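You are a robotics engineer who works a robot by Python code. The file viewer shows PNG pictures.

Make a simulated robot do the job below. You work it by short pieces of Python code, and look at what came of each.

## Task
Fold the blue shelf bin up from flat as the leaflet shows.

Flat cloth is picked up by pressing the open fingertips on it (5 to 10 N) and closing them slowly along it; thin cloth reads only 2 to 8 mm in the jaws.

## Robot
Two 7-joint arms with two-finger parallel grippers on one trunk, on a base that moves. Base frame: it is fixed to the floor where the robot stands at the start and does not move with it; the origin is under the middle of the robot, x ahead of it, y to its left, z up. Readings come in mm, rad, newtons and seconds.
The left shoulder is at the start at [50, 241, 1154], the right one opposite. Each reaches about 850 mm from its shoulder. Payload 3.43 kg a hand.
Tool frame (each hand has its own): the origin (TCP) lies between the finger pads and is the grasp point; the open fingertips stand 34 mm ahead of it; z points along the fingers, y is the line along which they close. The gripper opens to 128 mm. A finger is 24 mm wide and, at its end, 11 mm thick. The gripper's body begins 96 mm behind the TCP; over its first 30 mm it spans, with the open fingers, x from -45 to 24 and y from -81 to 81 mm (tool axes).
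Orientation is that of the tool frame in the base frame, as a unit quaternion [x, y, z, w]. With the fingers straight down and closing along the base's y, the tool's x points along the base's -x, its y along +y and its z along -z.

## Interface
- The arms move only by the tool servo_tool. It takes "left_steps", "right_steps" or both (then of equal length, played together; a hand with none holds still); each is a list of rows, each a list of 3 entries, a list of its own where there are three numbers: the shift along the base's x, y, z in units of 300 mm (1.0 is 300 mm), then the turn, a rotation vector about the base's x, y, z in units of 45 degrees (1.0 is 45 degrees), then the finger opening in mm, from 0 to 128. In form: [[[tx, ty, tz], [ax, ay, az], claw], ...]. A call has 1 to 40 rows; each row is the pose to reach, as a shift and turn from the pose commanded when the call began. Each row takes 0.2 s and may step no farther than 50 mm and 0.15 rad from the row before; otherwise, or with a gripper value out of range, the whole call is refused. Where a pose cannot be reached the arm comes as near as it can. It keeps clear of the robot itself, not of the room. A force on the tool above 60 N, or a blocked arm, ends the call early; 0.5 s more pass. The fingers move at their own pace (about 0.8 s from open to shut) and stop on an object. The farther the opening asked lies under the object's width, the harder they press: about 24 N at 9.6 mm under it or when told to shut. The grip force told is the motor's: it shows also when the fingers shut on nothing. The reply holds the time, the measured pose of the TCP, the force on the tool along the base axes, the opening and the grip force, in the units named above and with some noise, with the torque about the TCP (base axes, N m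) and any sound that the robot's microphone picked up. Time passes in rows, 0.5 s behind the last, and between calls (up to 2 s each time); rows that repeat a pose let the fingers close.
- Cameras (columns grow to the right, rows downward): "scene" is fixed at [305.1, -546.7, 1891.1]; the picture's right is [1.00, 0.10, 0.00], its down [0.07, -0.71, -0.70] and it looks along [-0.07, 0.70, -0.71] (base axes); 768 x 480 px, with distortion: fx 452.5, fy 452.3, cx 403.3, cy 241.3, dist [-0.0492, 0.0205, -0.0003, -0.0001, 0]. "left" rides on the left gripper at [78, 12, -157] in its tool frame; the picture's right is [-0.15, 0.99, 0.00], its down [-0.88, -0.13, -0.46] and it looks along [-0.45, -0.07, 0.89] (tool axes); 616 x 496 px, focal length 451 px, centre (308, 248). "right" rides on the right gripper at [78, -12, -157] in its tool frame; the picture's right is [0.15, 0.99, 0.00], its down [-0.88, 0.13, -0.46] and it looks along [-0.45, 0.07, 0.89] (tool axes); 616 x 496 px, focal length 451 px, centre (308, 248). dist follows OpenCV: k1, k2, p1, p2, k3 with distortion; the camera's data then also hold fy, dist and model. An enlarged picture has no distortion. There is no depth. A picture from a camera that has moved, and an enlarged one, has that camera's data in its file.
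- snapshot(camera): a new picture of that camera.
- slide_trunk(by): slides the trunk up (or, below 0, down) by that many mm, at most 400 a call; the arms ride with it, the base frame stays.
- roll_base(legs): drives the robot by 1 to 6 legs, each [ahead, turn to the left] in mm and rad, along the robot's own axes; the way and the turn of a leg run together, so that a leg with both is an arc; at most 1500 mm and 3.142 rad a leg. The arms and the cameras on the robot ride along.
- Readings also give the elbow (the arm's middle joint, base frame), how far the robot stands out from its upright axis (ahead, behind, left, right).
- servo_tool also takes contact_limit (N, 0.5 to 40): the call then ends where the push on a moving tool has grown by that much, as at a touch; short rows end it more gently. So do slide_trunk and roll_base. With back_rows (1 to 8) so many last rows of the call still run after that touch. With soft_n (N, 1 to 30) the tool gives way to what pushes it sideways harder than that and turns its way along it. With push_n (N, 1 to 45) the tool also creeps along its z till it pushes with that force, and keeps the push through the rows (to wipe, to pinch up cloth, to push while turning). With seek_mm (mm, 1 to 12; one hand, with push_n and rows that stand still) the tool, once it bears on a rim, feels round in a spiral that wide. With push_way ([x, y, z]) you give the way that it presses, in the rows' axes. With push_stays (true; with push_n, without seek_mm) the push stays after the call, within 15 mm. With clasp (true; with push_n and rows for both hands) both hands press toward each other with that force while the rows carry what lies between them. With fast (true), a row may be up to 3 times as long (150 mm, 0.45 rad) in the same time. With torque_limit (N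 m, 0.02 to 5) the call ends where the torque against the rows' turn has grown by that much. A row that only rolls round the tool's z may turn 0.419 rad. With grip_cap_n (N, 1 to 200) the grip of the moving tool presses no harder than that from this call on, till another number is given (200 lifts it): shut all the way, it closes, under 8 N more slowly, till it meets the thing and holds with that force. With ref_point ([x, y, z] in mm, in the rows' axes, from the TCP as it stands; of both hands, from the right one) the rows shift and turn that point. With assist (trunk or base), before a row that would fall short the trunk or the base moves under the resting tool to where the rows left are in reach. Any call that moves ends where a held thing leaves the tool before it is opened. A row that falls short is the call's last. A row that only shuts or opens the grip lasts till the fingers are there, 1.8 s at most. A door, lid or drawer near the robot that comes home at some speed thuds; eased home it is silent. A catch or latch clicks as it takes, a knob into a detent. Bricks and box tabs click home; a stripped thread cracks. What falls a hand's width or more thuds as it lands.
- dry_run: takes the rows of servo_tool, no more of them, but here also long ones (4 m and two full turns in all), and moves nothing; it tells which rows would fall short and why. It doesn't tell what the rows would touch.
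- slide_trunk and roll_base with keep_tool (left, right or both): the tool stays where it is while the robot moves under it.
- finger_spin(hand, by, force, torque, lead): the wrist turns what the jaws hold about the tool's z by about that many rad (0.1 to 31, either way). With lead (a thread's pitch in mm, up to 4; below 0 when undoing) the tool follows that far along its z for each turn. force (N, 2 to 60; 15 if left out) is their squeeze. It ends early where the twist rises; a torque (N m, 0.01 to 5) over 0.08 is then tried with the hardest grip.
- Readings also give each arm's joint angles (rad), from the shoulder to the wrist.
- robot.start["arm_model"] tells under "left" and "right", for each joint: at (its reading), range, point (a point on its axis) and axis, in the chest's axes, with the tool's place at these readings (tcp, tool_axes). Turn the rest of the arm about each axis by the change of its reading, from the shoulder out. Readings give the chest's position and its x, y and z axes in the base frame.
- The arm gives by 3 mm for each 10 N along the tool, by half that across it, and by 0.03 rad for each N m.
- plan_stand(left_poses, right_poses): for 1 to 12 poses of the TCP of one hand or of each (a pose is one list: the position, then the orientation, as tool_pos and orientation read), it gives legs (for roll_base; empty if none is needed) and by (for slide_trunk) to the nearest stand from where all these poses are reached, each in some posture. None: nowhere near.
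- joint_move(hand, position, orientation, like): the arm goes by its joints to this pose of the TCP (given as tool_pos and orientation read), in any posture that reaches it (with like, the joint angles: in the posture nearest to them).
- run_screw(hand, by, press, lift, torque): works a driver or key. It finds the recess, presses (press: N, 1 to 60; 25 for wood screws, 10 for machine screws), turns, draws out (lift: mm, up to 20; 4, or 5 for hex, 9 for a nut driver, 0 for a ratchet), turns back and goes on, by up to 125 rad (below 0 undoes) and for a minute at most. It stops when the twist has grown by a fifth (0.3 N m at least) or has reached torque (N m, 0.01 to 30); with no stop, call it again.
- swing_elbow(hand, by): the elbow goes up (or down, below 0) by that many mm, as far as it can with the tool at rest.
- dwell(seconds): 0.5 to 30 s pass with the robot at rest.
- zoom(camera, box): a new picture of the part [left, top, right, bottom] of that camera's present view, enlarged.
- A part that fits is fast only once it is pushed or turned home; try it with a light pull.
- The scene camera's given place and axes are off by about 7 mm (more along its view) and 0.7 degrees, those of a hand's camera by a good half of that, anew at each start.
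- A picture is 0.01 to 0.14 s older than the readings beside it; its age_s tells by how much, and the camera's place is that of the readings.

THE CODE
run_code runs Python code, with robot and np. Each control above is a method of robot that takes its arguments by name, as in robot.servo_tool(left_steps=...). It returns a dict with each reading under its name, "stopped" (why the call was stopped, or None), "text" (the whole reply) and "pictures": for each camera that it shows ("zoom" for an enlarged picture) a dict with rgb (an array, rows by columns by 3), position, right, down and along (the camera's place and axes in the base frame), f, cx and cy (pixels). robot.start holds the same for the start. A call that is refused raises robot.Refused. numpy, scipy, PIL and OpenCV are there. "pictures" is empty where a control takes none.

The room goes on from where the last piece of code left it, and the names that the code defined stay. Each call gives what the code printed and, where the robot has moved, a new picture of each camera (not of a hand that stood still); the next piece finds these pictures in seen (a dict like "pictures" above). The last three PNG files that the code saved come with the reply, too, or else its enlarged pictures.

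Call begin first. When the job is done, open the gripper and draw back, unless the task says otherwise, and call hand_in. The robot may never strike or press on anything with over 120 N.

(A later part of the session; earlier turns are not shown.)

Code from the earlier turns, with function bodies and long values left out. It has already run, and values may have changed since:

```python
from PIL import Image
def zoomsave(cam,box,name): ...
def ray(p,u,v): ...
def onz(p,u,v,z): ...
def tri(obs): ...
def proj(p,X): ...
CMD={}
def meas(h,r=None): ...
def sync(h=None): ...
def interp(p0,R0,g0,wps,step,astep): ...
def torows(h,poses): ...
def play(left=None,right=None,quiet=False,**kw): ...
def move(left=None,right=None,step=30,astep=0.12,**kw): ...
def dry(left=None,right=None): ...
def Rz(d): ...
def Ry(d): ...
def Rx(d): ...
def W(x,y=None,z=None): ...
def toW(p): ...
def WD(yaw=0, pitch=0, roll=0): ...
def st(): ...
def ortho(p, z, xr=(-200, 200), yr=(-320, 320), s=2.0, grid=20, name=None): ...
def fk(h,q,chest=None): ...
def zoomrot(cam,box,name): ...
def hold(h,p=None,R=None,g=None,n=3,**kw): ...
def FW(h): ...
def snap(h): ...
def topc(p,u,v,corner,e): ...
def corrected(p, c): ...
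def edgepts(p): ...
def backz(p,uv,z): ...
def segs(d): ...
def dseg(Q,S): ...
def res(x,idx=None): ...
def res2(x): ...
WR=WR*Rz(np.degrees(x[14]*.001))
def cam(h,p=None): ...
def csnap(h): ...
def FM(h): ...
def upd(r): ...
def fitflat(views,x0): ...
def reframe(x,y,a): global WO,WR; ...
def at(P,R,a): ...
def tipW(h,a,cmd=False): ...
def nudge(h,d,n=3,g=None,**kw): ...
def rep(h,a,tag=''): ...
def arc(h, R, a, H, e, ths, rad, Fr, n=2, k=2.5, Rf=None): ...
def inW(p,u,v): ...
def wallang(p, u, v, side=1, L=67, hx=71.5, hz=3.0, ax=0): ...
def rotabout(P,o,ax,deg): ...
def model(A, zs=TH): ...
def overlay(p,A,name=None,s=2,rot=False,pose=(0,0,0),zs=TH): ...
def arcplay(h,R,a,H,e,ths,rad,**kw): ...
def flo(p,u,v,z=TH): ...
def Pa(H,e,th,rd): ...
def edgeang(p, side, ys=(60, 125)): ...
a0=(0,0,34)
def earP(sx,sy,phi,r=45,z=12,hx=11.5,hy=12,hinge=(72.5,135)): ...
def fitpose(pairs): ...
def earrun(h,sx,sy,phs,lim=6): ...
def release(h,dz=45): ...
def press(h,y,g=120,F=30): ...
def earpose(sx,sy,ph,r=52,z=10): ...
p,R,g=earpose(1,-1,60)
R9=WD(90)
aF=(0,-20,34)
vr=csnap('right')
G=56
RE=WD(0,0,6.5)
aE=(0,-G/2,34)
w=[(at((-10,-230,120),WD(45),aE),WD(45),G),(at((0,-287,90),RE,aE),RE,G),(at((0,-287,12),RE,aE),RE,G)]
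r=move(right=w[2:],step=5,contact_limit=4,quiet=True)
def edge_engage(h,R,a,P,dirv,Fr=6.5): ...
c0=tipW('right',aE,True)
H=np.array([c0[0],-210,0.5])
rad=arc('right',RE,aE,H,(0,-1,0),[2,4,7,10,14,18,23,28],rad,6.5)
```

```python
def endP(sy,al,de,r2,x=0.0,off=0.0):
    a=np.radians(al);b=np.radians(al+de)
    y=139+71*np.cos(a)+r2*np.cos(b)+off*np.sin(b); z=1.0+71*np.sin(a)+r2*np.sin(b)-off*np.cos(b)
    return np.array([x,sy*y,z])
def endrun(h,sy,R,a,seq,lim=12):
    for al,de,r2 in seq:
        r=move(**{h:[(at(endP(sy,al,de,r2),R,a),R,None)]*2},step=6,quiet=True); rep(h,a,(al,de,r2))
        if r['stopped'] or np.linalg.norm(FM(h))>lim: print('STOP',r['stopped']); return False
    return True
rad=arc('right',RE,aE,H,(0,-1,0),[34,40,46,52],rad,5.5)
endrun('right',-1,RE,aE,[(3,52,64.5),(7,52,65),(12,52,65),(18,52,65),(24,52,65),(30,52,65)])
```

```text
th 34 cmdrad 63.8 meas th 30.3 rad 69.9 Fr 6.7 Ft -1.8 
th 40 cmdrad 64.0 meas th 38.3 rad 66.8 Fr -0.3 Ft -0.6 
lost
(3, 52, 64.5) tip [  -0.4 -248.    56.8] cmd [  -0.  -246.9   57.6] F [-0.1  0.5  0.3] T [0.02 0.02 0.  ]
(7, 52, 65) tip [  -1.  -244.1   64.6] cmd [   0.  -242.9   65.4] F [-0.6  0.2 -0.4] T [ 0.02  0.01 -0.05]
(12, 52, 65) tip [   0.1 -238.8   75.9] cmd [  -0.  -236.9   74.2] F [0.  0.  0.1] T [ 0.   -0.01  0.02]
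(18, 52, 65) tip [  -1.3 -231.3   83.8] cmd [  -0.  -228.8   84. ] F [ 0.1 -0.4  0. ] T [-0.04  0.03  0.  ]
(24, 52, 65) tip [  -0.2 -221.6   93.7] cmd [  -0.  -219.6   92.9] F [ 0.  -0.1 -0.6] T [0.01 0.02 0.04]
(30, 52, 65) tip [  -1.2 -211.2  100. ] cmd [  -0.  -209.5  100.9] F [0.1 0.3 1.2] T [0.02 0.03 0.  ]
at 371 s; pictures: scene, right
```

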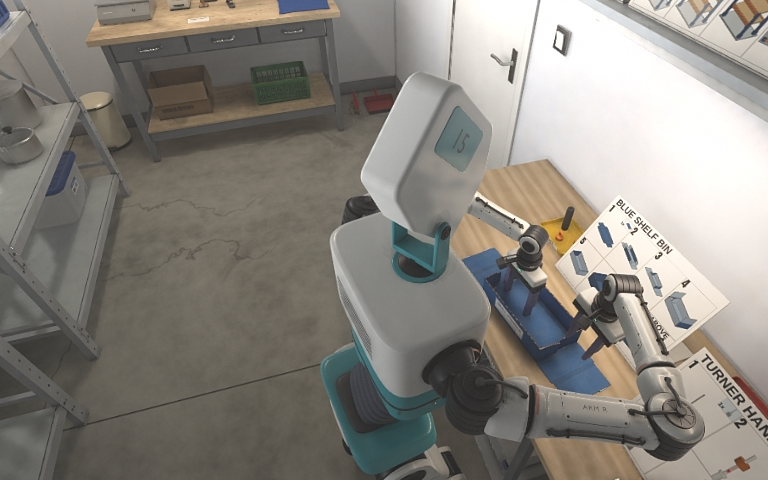

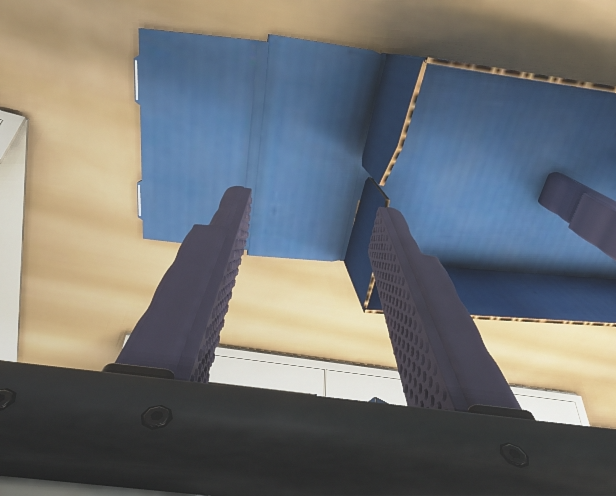

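```python
vr=csnap('right')
ims=[np.array(overlay(vr,dict(F=90,N=90,FL=90,NL=85,FR=90,NR=90,fR=f)))[:700,200:900] for f in (0,12)]
Image.fromarray(np.hstack(ims)).save('a.png')
```

```text
at 371 s; pictures: a.png
```

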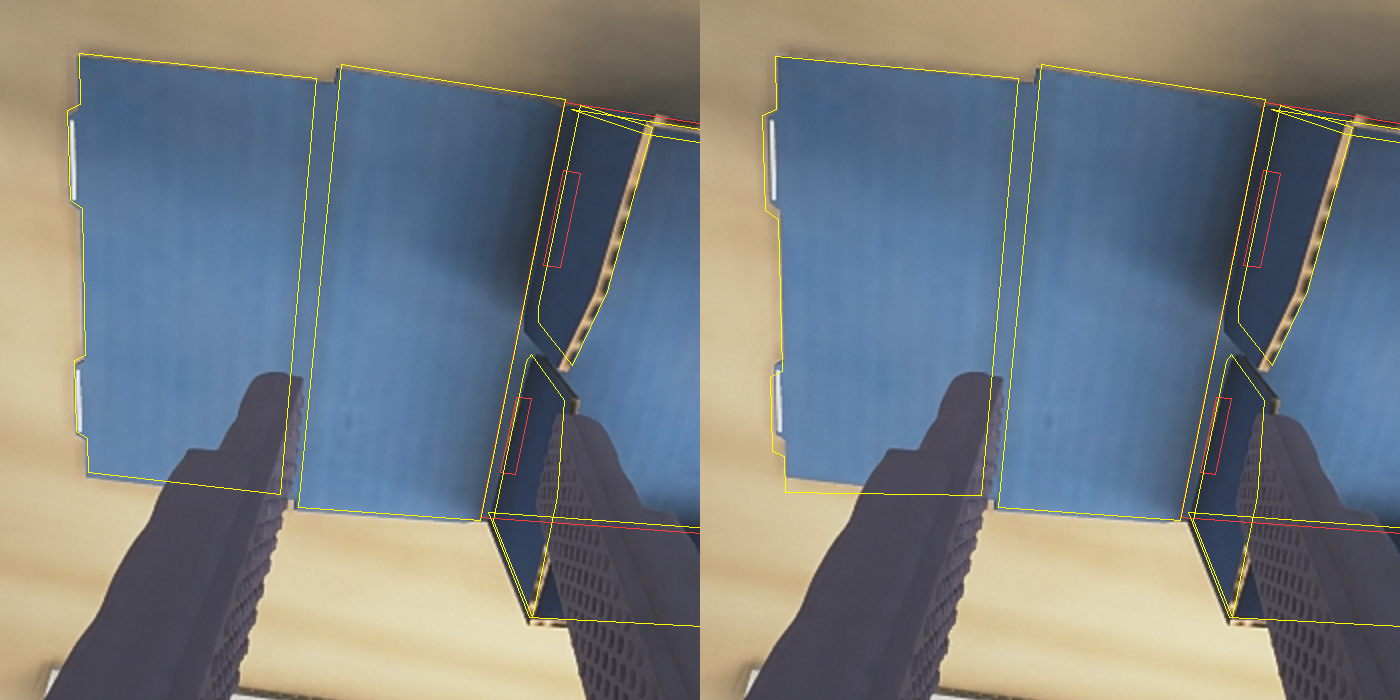

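```python
G=84; RE=WD(0,0,3.5); aE=(0,-G/2,34)
move(right=[(at((0,-285,90),RE,aE),RE,G),(at((0,-283,8),RE,aE),RE,G)],quiet=True)
def edge_engage(h,R,a,P,dirv,Fr=6.5):
    dirv=np.array(dirv,float)
    r=move(**{h:[(at((P[0],P[1],-4),R,a),R,None)]},step=1.5,contact_limit=3,quiet=True); rep(h,a)
    nudge(h,(0,0,-1.0))
    for i in range(18):
        nudge(h,dirv*1.0); F=FM(h)
        if -F@dirv>1.5: rep(h,a,i)
        if -F@dirv-0.8*max(F[2],0)>Fr: break
        if F[2]<1.5: nudge(h,(0,0,-0.4),n=1)
edge_engage('right',RE,aE,(0,-281.5),(0,1,0),7)
ims=[robot.zoom(camera='right',box=[160,140,280,260])['pictures']['zoom']['rgb']]
c0=tipW('right',aE,True); H=np.array([c0[0],-210,0.5]); rad=H[1]-c0[1]; print(c0,rad)
arcplay('right',RE,aE,H,(0,-1,0),list(np.arange(2,31,4))+[30],rad); rep('right',aE)
ims.append(robot.zoom(camera='right',box=[160,140,280,260])['pictures']['zoom']['rgb'])
arcplay('right',RE,aE,H,(0,-1,0),list(np.arange(35,66,5))+[65],rad); rep('right',aE)
ims.append(robot.zoom(camera='right',box=[160,140,280,260])['pictures']['zoom']['rgb'])
Image.fromarray(np.hstack(ims)).save('a.png')
```

```text
tip [  -1.5 -283.6   -0.3] cmd [  -1.5 -283.6   -0.3] F [0.1 0.3 0.2] T [-0.02  0.01 -0.01]
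1 tip [  -0.7 -283.4    0.1] cmd [  -1.5 -281.6   -1.3] F [-1.2 -2.6  2.6] T [-0.26 -0.02 -0.09]
3 tip [   1.3 -279.6   -0.5] cmd [  -1.5 -279.6   -1.3] F [-1.3 -1.9  3.2] T [-0.27  0.02 -0.08]
4 tip [   0.5 -278.8   -0.5] cmd [  -1.5 -278.6   -1.3] F [-0.4 -3.1  1.2] T [-0.16  0.05 -0.02]
5 tip [   0.3 -278.6   -0.6] cmd [  -1.5 -277.6   -1.7] F [-0.3 -2.5  3.1] T [-0.25 -0.   -0.08]
6 tip [   0.5 -278.6   -0.5] cmd [  -1.5 -276.6   -1.7] F [ 0.5 -4.7  2.8] T [-0.31  0.01  0.02]
7 tip [   0.7 -277.5    0.5] cmd [  -1.5 -275.6   -1.7] F [-0.5 -6.3  3.5] T [-0.35 -0.   -0.01]
8 tip [   0.7 -277.5    0.5] cmd [  -1.5 -274.6   -1.7] F [-0.1 -5.8  3.3] T [-0.4   0.01 -0.02]
9 tip [   0.5 -277.2    0.5] cmd [  -1.5 -273.6   -1.7] F [-0.  -8.3  4. ] T [-0.44  0.03  0.03]
10 tip [  -0.6 -278.2    1. ] cmd [  -1.5 -272.6   -1.7] F [-0.5 -9.5  4.5] T [-0.55  0.08 -0.02]
11 tip [  -0.7 -278.1    1.1] cmd [  -1.5 -271.6   -1.7] F [ -1.4 -10.9   2.9] T [-0.5  -0.   -0.03]
[  -1.456 -271.553   -1.686] 61.552918073994306
 tip [  -0.  -271.1   32.9] cmd [  -1.5 -263.3   31.3] F [ -2.4 -11.6   5. ] T [-0.68  0.05 -0.05]
 tip [   0.9 -234.3   57.4] cmd [  -1.5 -236.    56.3] F [-0.2 -0.7 -0.6] T [ 0.02 -0.   -0.02]
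at 388 s; pictures: scene, right, a.png
```

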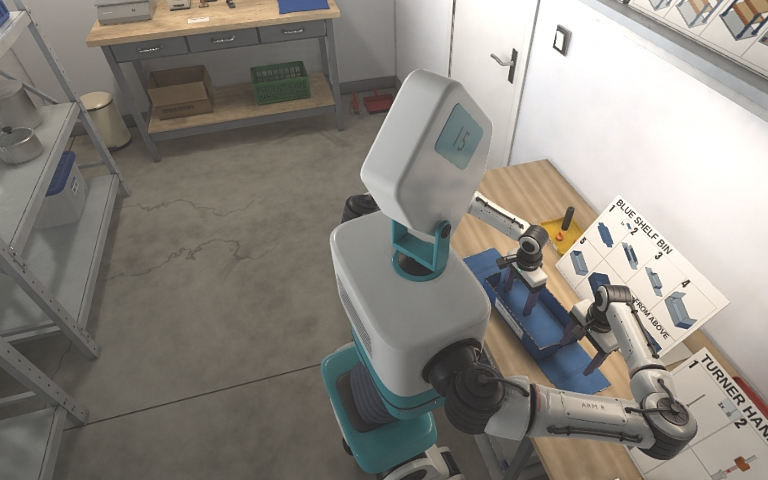

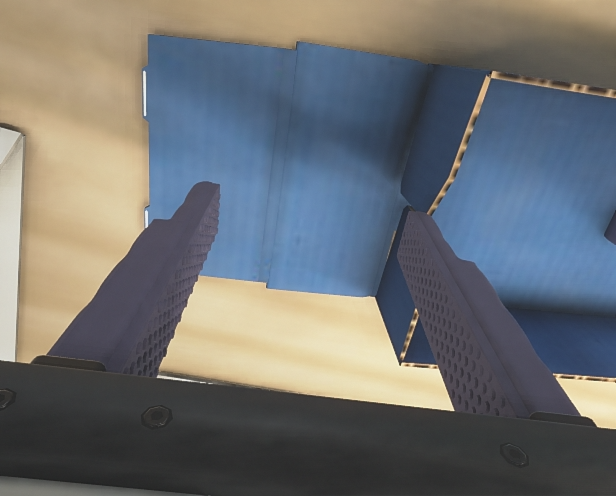

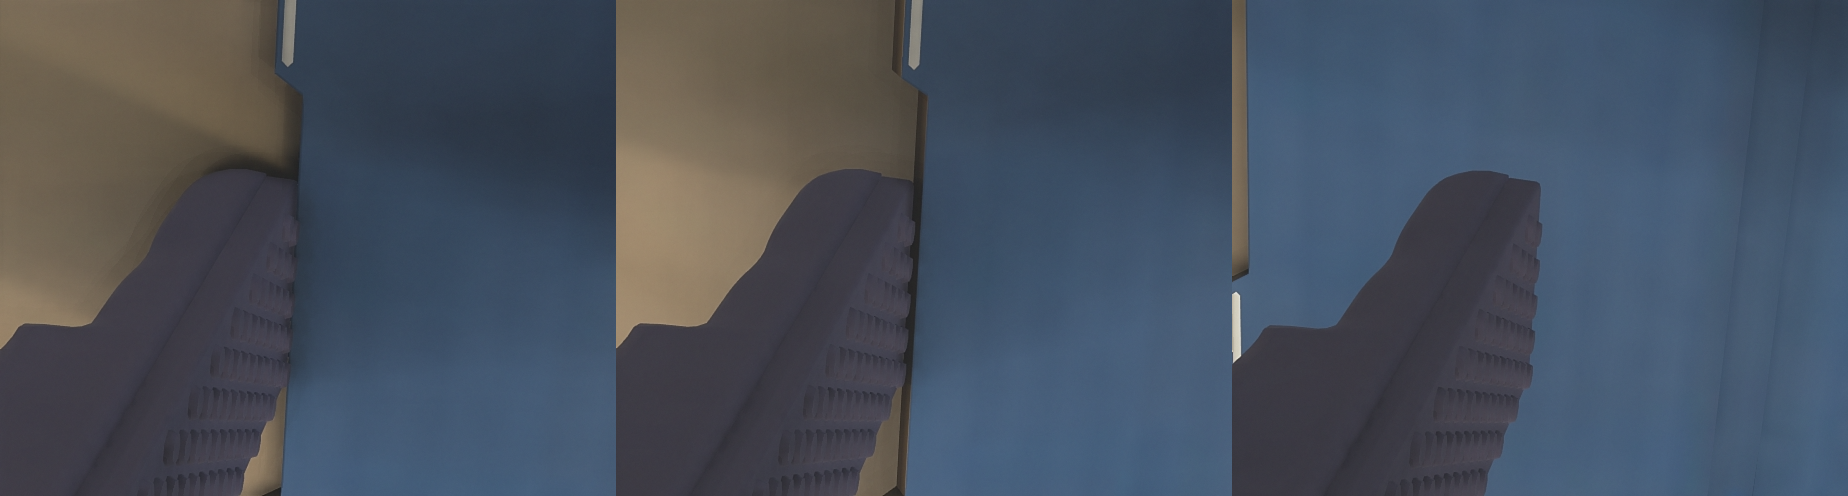

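```python
vr=csnap('right'); im0=np.array(overlay(vr,dict(F=90,N=90,FL=90,NL=85,FR=90,NR=90,fR=0)))[:700,200:900]
move(right=[(at((0,-285,70),RE,aE),RE,G),(at((0,-282,8),RE,aE),RE,G)],quiet=True)
edge_engage('right',RE,aE,(0,-281),(0,1,0),5)
c0=tipW('right',aE,True); H=np.array([c0[0],-210,0.5]); rad=H[1]-c0[1]; print(c0,rad)
arcplay('right',RE,aE,H,(0,-1,0),list(np.arange(2,27,4))+[26],rad); rep('right',aE)
arcplay('right',RE,aE,H,(0,-1,0),[23,20,17,15,13,12,11,11,11,11],[rad,rad+1,rad+2,rad+3,rad+4,rad+5,rad+6,rad+8,rad+11,rad+15]); rep('right',aE)
move(right=[(at((0,-290,60),RE,aE),RE,G),(at((0,-260,90),RE,aE),RE,G)],quiet=True); hold('right')
vr=csnap('right'); im1=np.array(overlay(vr,dict(F=90,N=90,FL=90,NL=85,FR=90,NR=90,fR=10)))[:700,300:1000]
Image.fromarray(np.hstack([im0,im1])).save('a.png')
```

```text
tip [   2.4 -281.3    1.5] cmd [   2.4 -281.3    1.5] F [-0.6 -0.8  1. ] T [-0.06 -0.02 -0.01]
1 tip [   2.4 -280.9    1.4] cmd [   2.4 -279.3    0.5] F [ 0.3 -3.4  2.6] T [-0.25 -0.    0.05]
2 tip [   2.9 -279.7    0.6] cmd [   2.4 -278.3    0.5] F [-0.1 -3.   3.3] T [-0.29  0.01  0.01]
3 tip [   2.5 -279.4    1. ] cmd [   2.4 -277.3    0.5] F [ 0.2 -3.7  3.2] T [-0.3  -0.04  0.07]
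4 tip [   2.4 -279.3    0.9] cmd [   2.4 -276.3    0.5] F [ 0.6 -5.   3.4] T [-0.33 -0.    0.07]
5 tip [   2.4 -279.1    0.9] cmd [   2.4 -275.3    0.5] F [-0.2 -6.   4. ] T [-0.41 -0.02  0.03]
6 tip [   2.7 -278.7   -0.4] cmd [   2.4 -274.3    0.5] F [ 1.  -7.4  3.9] T [-0.51 -0.04  0.05]
7 tip [   2.5 -278.5   -0.3] cmd [   2.4 -273.3    0.5] F [ 0.5 -8.9  2.1] T [-0.44 -0.05  0.02]
[   2.372 -273.253    0.491] 63.25342057319523
 tip [   2.5 -272.1   26.1] cmd [   2.4 -266.9   28.2] F [ 1.9 -8.9  2.4] T [-0.46 -0.03  0.08]
 tip [   1.2 -284.6   14.2] cmd [   2.4 -286.8   15.4] F [-1.   0.3 -1.5] T [-0.05  0.02 -0.02]
at 404 s; pictures: scene, right, a.png
```

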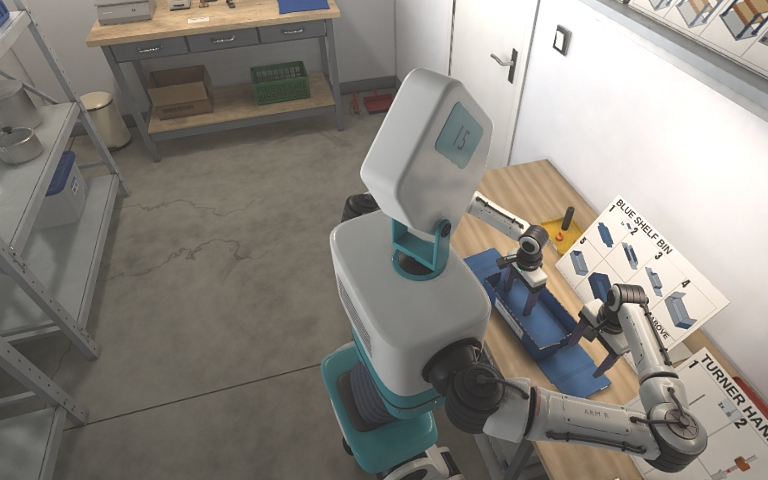

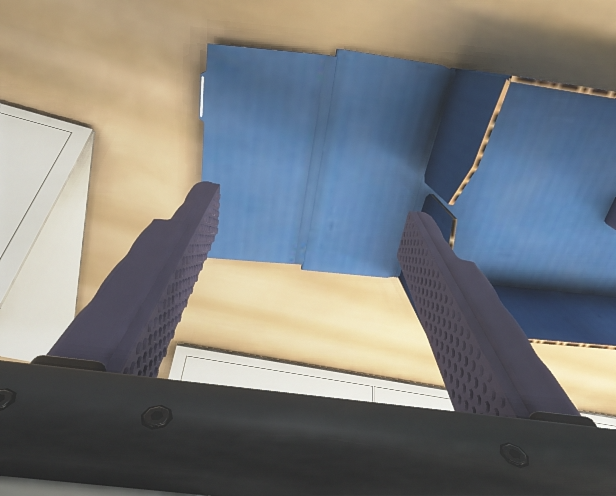

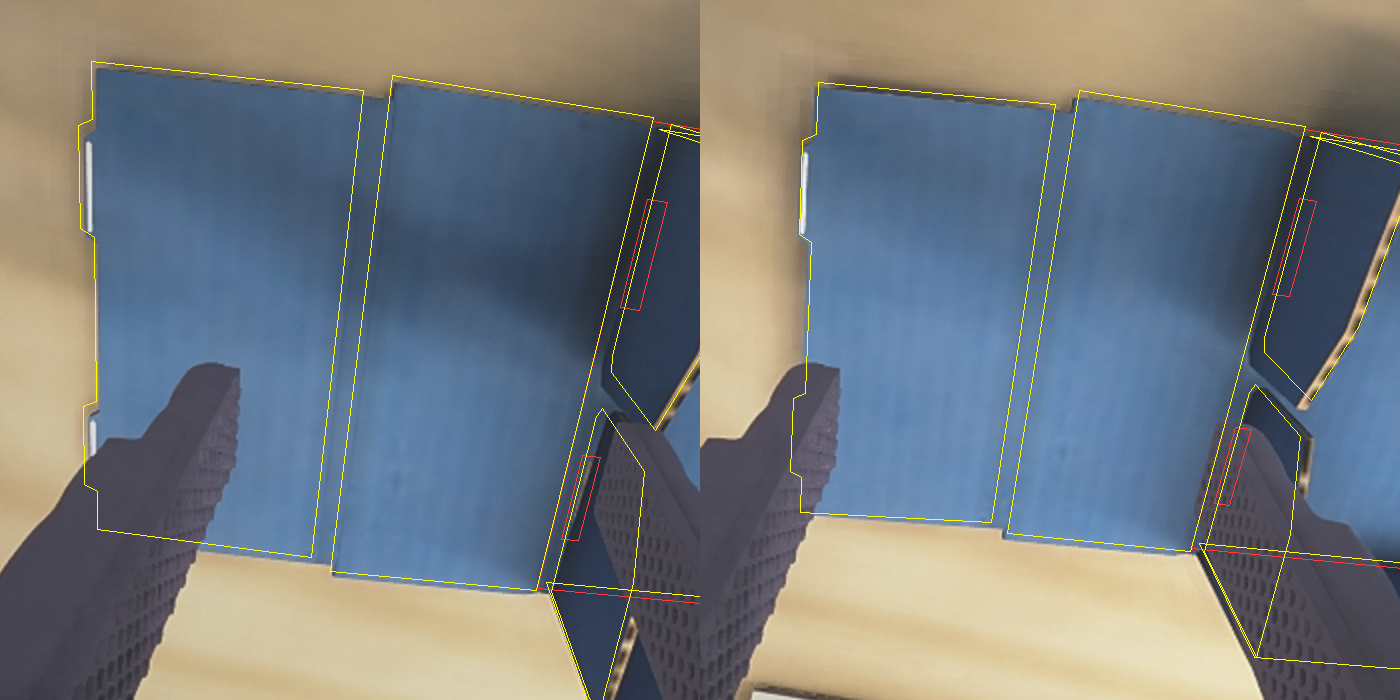

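```python
G=56; RE=WD(0,0,10); aT=(0,-G/2,34); aE=(0,-G/2,25)
move(right=[(at((-3,-288,70),RE,aT),RE,G),(at((-3,-286,12),RE,aT),RE,G)],quiet=True)
r=move(right=[(at((-3,-285,3),RE,aT),RE,G)],step=2,contact_limit=3,quiet=True); print(r['stopped']); hold('right'); rep('right',aT)
for i in range(16):
    nudge('right',(0,1,0)); F=FM('right')
    if -F[1]>1: rep('right',aE,i)
    if -F[1]>3.5: break
c0=tipW('right',aE,True); H=np.array([c0[0],-210,1]); d=c0-H; rad=np.hypot(d[1],d[2]); th=np.degrees(np.arctan2(d[2],-d[1])); print(rad,th)
rad=arc('right',RE,aE,H,(0,-1,0),np.arange(th+4,52,5),rad,4)
```

```text
None
 tip [  -3.1 -284.3    1.7] cmd [  -3. -285.    3.] F [ 0.1 -0.2 -0.1] T [0.01 0.01 0.  ]
6 tip [  -3.3 -279.3    9.6] cmd [  -3.  -279.6   11.9] F [-0.5 -1.8  0.5] T [-0.08  0.02  0.03]
7 tip [  -3.4 -279.     9.7] cmd [  -3.  -278.6   11.9] F [-0.2 -3.2  0.4] T [-0.13 -0.02  0.  ]
8 tip [  -2.5 -279.    11.2] cmd [  -3.  -277.6   11.9] F [-0.8 -4.6  1.4] T [-0.17  0.03  0.01]
68.43060071471494 9.134274503780773
th 13 cmdrad 68.4 meas th 10.9 rad 70.1 Fr 5.4 Ft -1.0 
th 18 cmdrad 68.8 meas th 16.1 rad 69.3 Fr 6.1 Ft -2.1 
th 23 cmdrad 69.3 meas th 21.4 rad 69.4 Fr 5.5 Ft -0.5 
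th 28 cmdrad 69.6 meas th 25.1 rad 70.6 Fr 4.9 Ft -1.2 
th 33 cmdrad 69.9 meas th 31.9 rad 70.7 Fr 5.3 Ft -0.7 
th 38 cmdrad 70.2 meas th 36.8 rad 70.5 Fr 4.3 Ft -1.7 
th 43 cmdrad 70.3 meas th 41.5 rad 70.0 Fr 3.3 Ft -0.9 
th 48 cmdrad 70.1 meas th 47.9 rad 69.2 Fr 3.4 Ft -2.6
at 418 s; pictures: scene, right
```

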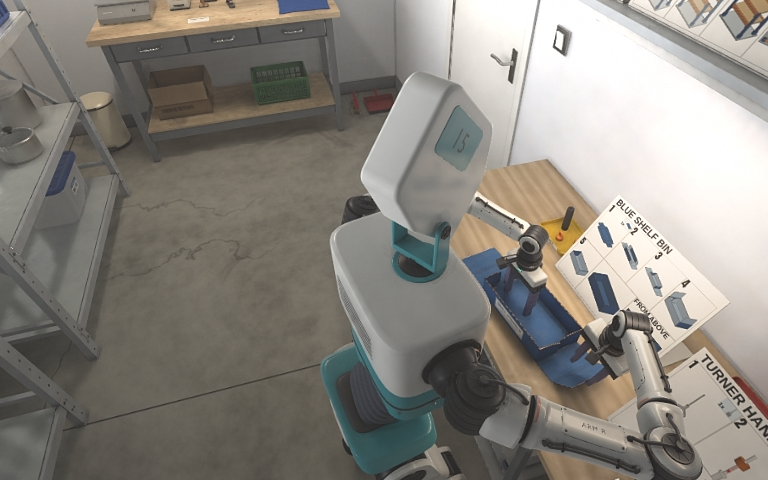

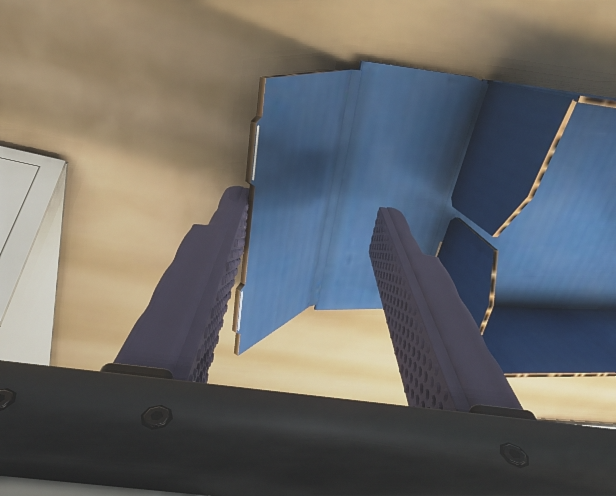

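```python
ok=endrun('right',-1,RE,aE,[(3,49,69),(8,50,68.5),(14,50,68.5),(22,50,68.5),(30,50,68),(40,48,68),(50,45,67.5)],lim=9)
v1=csnap('right')
```

```text
(3, 49, 69) tip [  -1.2 -251.7   56.5] cmd [   0.  -252.4   59.1] F [-0.3 -2.4  0.5] T [-0.08  0.01  0.04]
(8, 50, 68.5) tip [   0.1 -245.    68.2] cmd [   0.  -245.6   69. ] F [-1.1 -0.9  0. ] T [-0.03 -0.01 -0.03]
(14, 50, 68.5) tip [  -1.5 -237.3   77.4] cmd [  -0.  -237.9   79.7] F [-1.7 -2.   0.4] T [-0.    0.01 -0.02]
(22, 50, 68.5) tip [  -0.9 -225.8   90.7] cmd [  -0.  -226.    92.7] F [ 0.3 -0.7 -0.4] T [-0.01 -0.    0.01]
(30, 50, 68) tip [  -0.7 -210.7  100.8] cmd [   0.  -212.3  103.5] F [-0.2 -0.5 -0.9] T [ 0.01 -0.02  0.  ]
(40, 48, 68) tip [  -1.1 -195.   112. ] cmd [   0.  -195.8  114.6] F [ 0.6 -0.6  0.6] T [-0.01 -0.02  0.02]
(50, 45, 67.5) tip [   0.5 -176.7  120.6] cmd [  -0.  -178.8  122.6] F [ 0.5 -1.6  0.2] T [-0.07 -0.03  0.01]
at 425 s; pictures: scene, right
```

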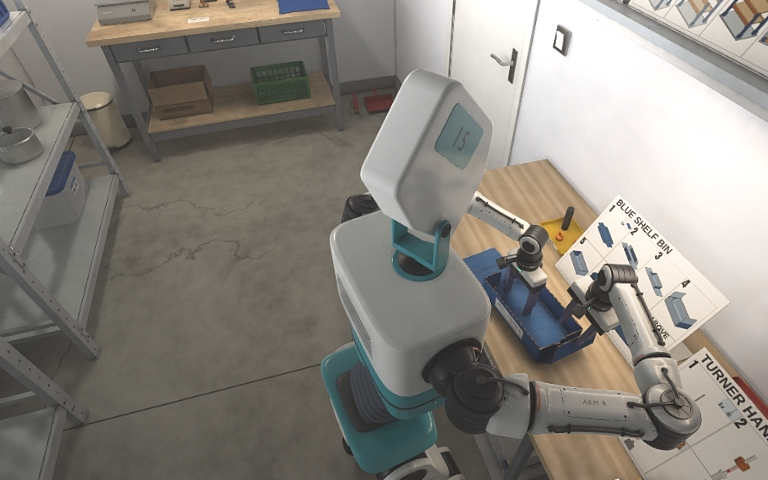

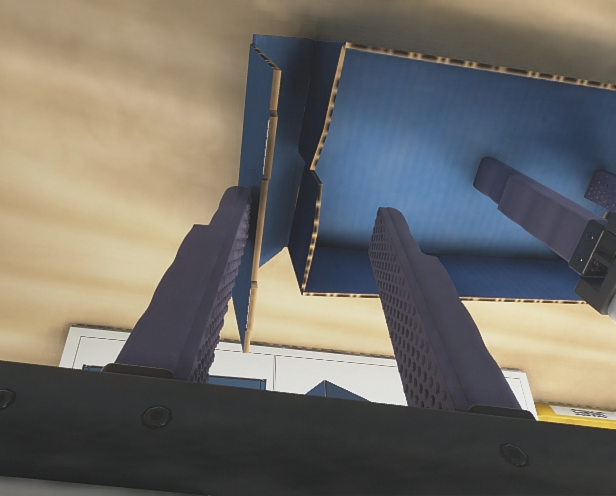

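```python
def endrun(h,sy,R,a,seq,lim=12,off=0.0):
    for al,de,r2 in seq:
        r=move(**{h:[(at(endP(sy,al,de,r2,off=off),R,a),R,None)]*2},step=6,quiet=True); rep(h,a,(al,de,r2))
        if r['stopped'] or np.linalg.norm(FM(h))>lim: print('STOP',r['stopped']); return False
    return True
ok=endrun('right',-1,RE,aT,[(60,42,56),(70,40,54),(80,40,52),(90,38,52),(90,48,52)],lim=9,off=1.7)
hold('right',n=6); v1=csnap('right'); st()
overlay(v1,dict(F=90,N=90,FL=90,NL=85,FR=90,NR=90,R=90,fR=48),'a.png');
```

```text
(60, 42, 56) tip [   0.  -162.2  116.3] cmd [   0.  -164.5  117.6] F [-0.6 -0.9  0.7] T [-0.03 -0.01  0.02]
(70, 40, 54) tip [  -2.  -144.7  117.8] cmd [   0.  -146.4  119. ] F [-0.8 -1.4  1.2] T [-0.08  0.   -0.03]
(80, 40, 52) tip [  -0.4 -125.8  113.4] cmd [   0.  -126.8  116.8] F [-0.3 -1.   1.2] T [-0.05 -0.02 -0.02]
(90, 38, 52) tip [  -1.3 -107.6  112.4] cmd [  -0.  -108.3  114. ] F [ 0.4 -1.3  0.2] T [-0.08 -0.03  0.03]
(90, 48, 52) tip [  -0.9 -101.3  106.4] cmd [  -0.  -101.5  108.1] F [-1.2 -1.4  0.2] T [-0.07  0.04  0.01]
left W [ 1.2 55.2 35.6] cmd [-0.2 56.8 37.4] z [ 0.01 -0.   -1.  ] F [-2.   1.9 24.3] T [ 0.21  0.16 -0.01] open 89.7 0.0 elb [-148.  310.  318.]
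right W [ -0.9 -79.9 145. ] cmd [  0.  -79.8 146.4] z [ 0.    0.17 -0.98] F [-0.7 -1.1  1.3] T [-0.04  0.03 -0.01] open 56.1 0.7 elb [-124. -395.  388.]
at 432 s; pictures: scene, right, a.png
```

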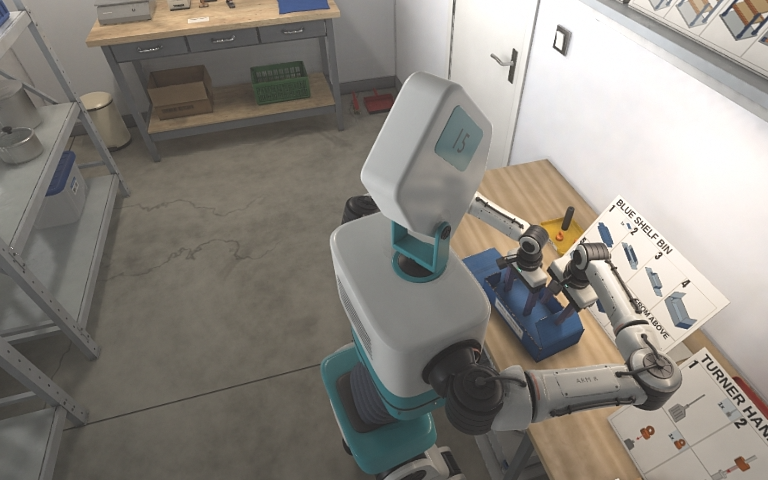

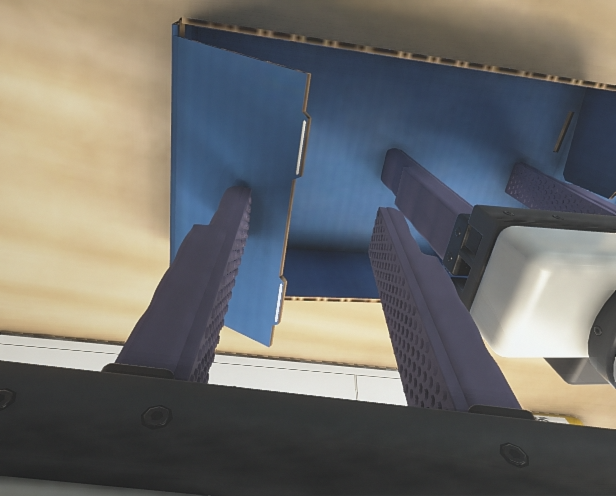

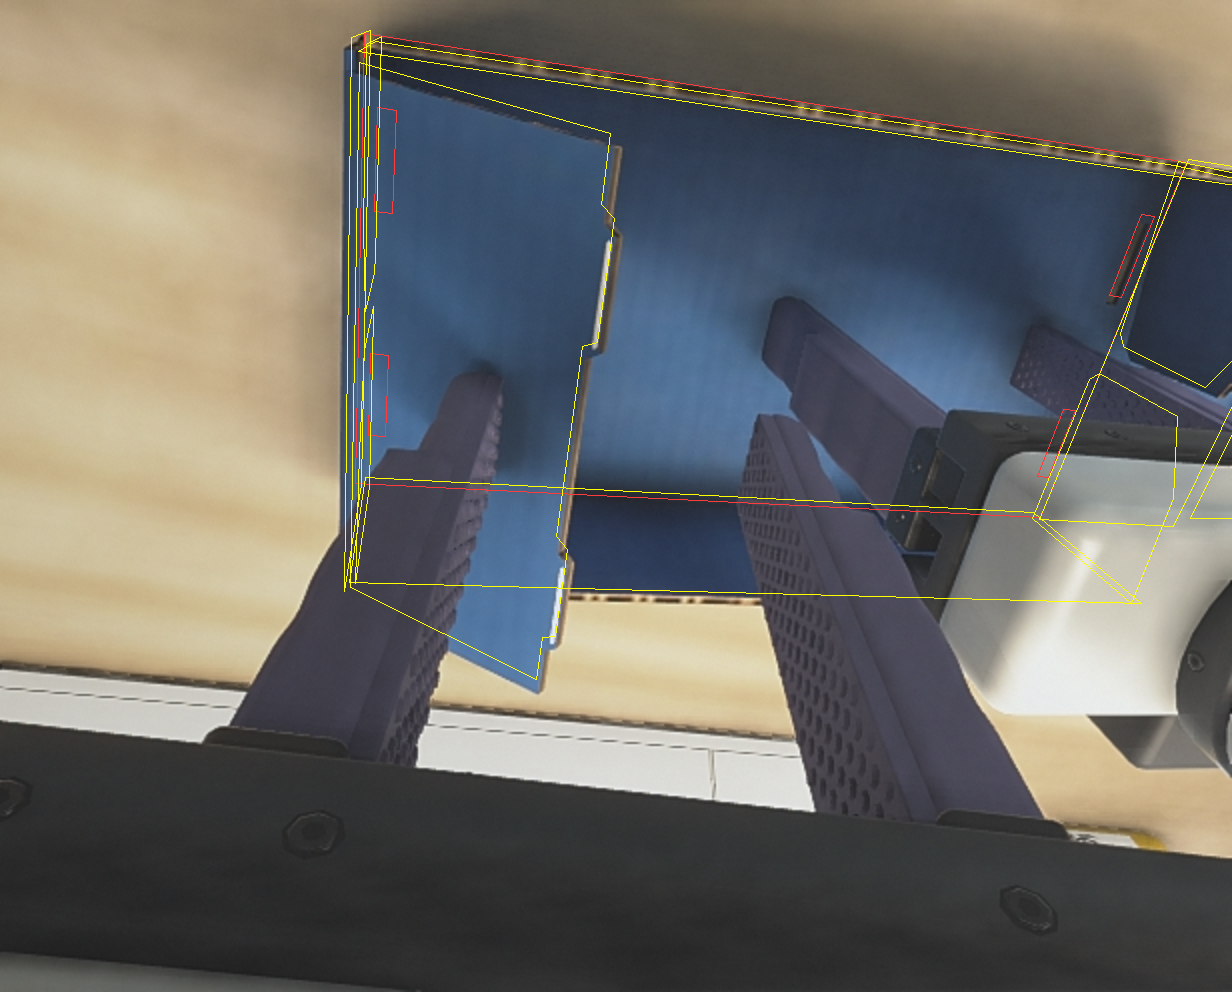

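```python
robot.dwell(seconds=5)
seq=[(90,38,52),(85,32,52),(78,28,52),(70,24,52),(62,20,52),(55,16,52),(48,12,52),(42,10,52)]
move(right=[(at(endP(-1,*s,off=1.7),RE,aT),RE,None) for s in seq],step=6,quiet=True); hold('right'); rep('right',aT)
vr=csnap('right'); overlay(vr,dict(F=90,N=90,FL=90,NL=85,FR=90,NR=90,R=62,fR=15),'a.png');
```

```text
tip [  -0.  -224.3   86.7] cmd [  -0.  -225.1   88.4] F [-0.   0.1 -0.1] T [-0.01  0.01  0.02]
at 443 s; pictures: scene, right, a.png
```

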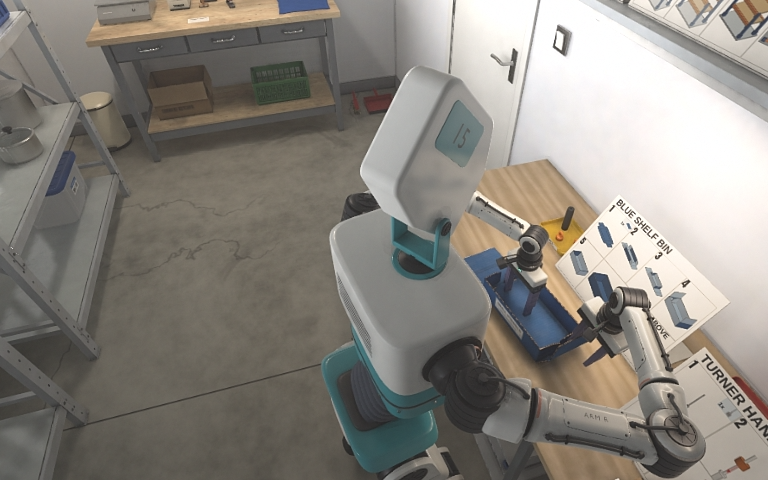

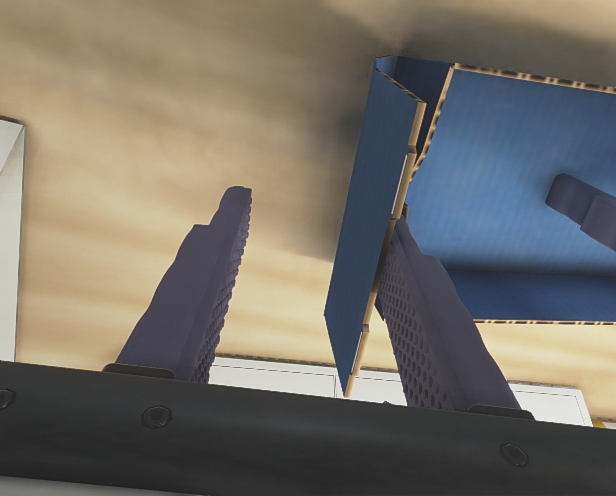

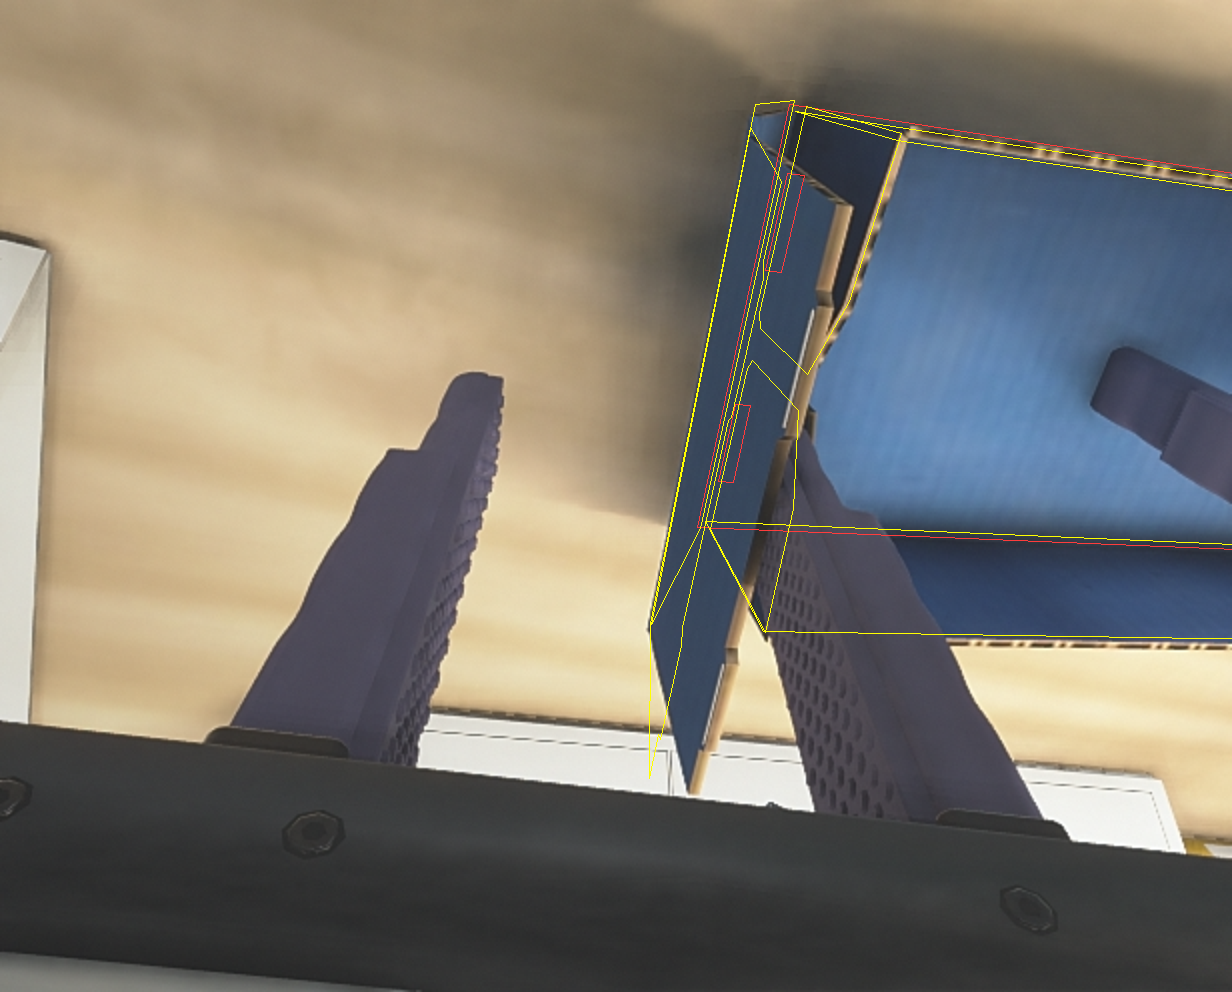

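```python
move(right=[(CMD['right'][0]+WR.apply([0,22,0]),None,None),(CMD['right'][0]+WR.apply([0,16,75]),None,None)],step=10,quiet=True); hold('right')
vr=csnap('right'); overlay(vr,dict(F=90,N=90,FL=90,NL=85,FR=95,NR=90,R=62,fR=28),'a.png')
release('left')
move(left=[(W(0,55,135),WD(),90),(W(-10,160,160),WD(-45),90),(W(0,190,150),WD(-90),128)],quiet=True); hold('left')
vl=csnap('left'); overlay(vl,dict(F=90,N=90,FL=90,NL=85,FR=95,NR=90,R=62,fR=28),'b.png');
```

```text
at 453 s; pictures: scene, right, left, a.png, b.png
```

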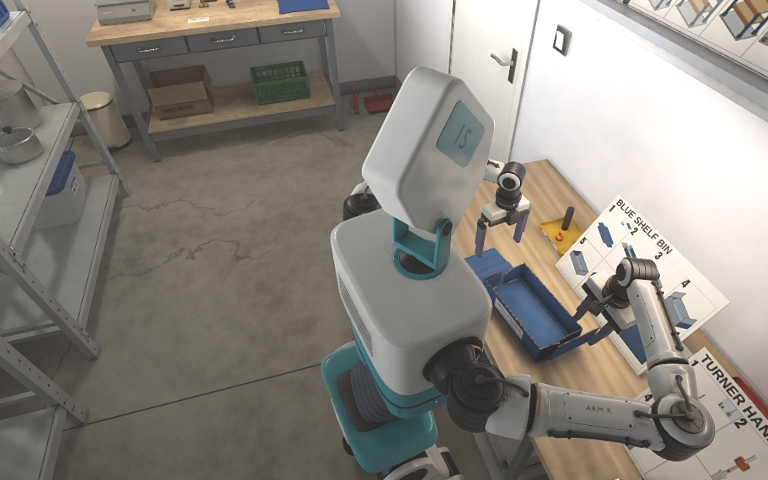

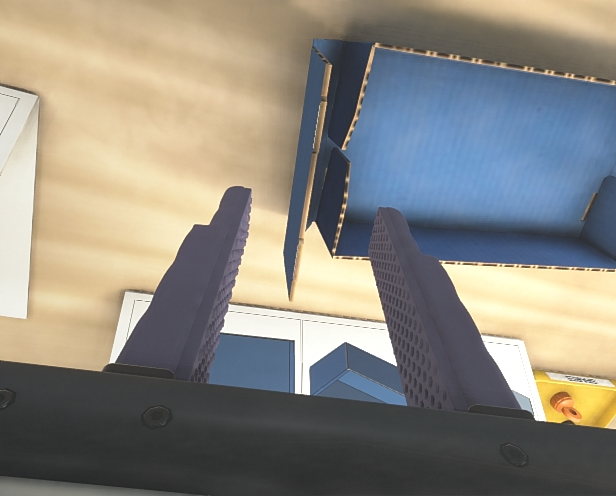

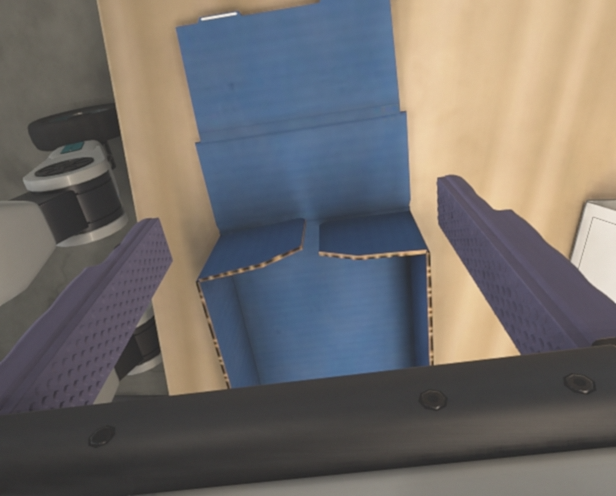

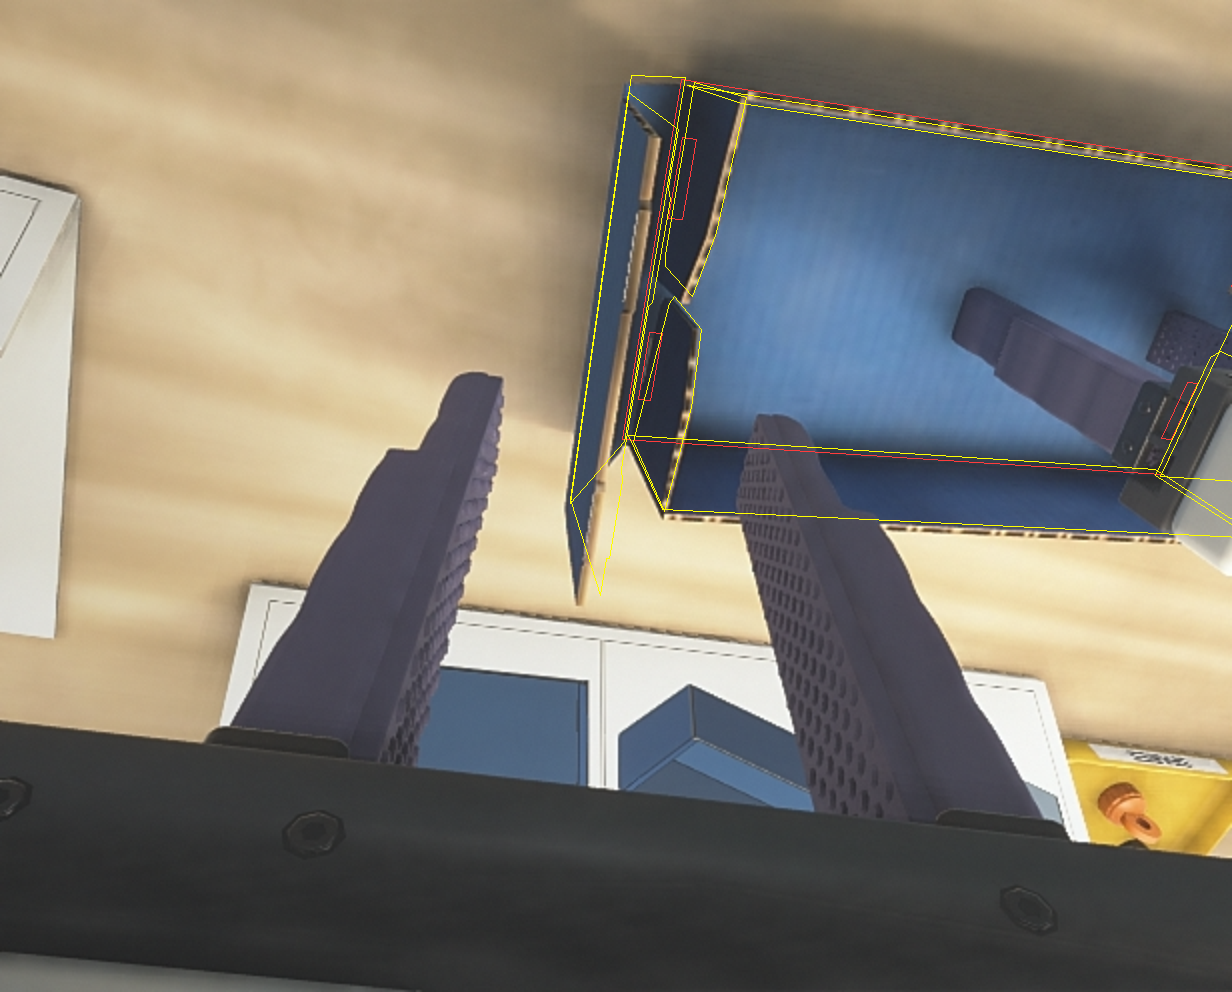

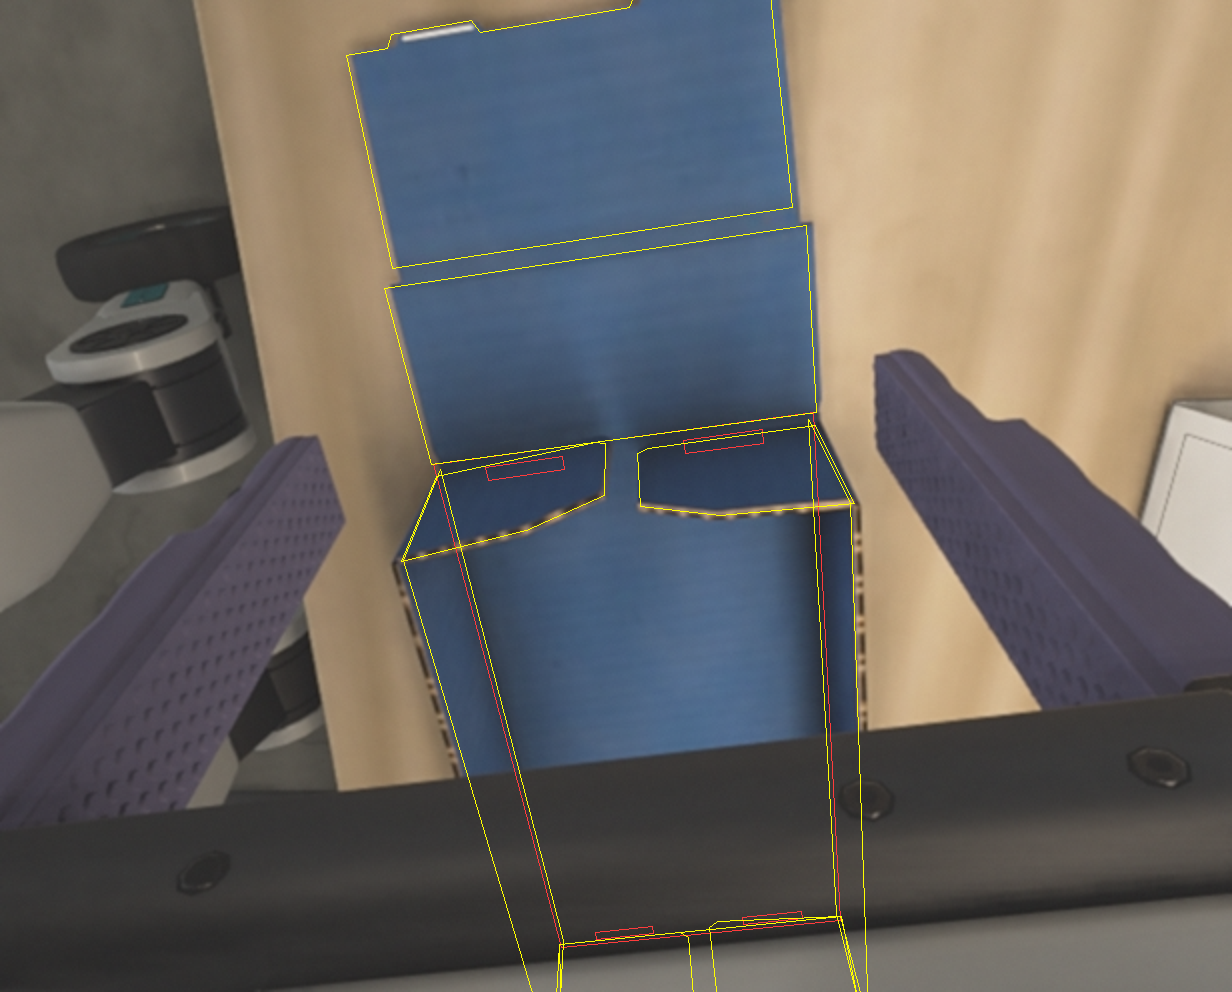

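```python
move(right=[(W(0,-65,200),WD(),70)],quiet=True)
press('right',-65,g=70,F=25)
p,R,g=earpose(-1,1,60)
move(left=[(p+WR.apply([8,5,85]),WD(-90),0)],quiet=True); hold('left',n=3)
r=move(left=[(p+WR.apply([8,5,2]),WD(-90),0)],step=5,contact_limit=5,quiet=True); print(r['stopped'])
ok=earrun('left',-1,1,[85,102,114,124])
robot.dwell(seconds=1)
play(left=[earpose(-1,1,ph) for ph in (115,108,100,90,80,70,60)],quiet=True)
G=84; RE=WD(0,0,-3.5); aE=(0,G/2,34)
move(left=[(at((-25,200,40),WD(-90),a0),WD(-90),0),(at((-10,220,100),WD(-90),a0),WD(-90),G)],quiet=True); hold('left')
vl=csnap('left'); overlay(vl,dict(F=90,N=90,FL=90,NL=90,FR=95,NR=90,R=62,fR=28),'b.png');
w=[(at((0,285,90),RE,aE),RE,G),(at((0,284,8),RE,aE),RE,G)]
print(dry(left=w)); move(left=w,quiet=True); st()
```

```text
press tip [  0.3 -62.5   1.7] cmd [  0.3 -62.5   1.7] F [-3.1 -3.5 21.5] T [-0.25  0.14 -0.01]
None
85 tip [-28.9 150.9  11.3] cmd [-29.8 152.8  10. ] F [0.7 0.8 0.8] T [-0.01 -0.01  0.01]
102 tip [-16.  137.4  11. ] cmd [-17.6 139.1  10. ] F [ 0.1  0.4 -0.4] T [ 0.    0.   -0.03]
114 tip [-16.3 128.7  11.2] cmd [-18.3 129.8  10. ] F [ 0.6  0.1 -0.7] T [0.01 0.02 0.02]
124 tip [-20.9 120.5  10.6] cmd [-21.9 122.7  10. ] F [ 0.8  0.7 -0.3] T [ 0.02  0.02 -0.03]
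every row is in reach
left W [  0.8 241.4  46. ] cmd [  0.  244.2  44.5] z [ 0.   -0.06 -1.  ] F [0.5 0.3 0.1] T [ 0.01  0.   -0.02] open 84.2 0.1 elb [-235.  425.  348.]
right W [ -0.7 -62.8  35.1] cmd [  0.2 -62.5  35.7] z [ 0.  0. -1.] F [-3.4 -3.7 24.5] T [-0.26  0.14  0.01] open 69.9 0.0 elb [-114. -330.  343.]
at 482 s; pictures: scene, right, left, b.png
```

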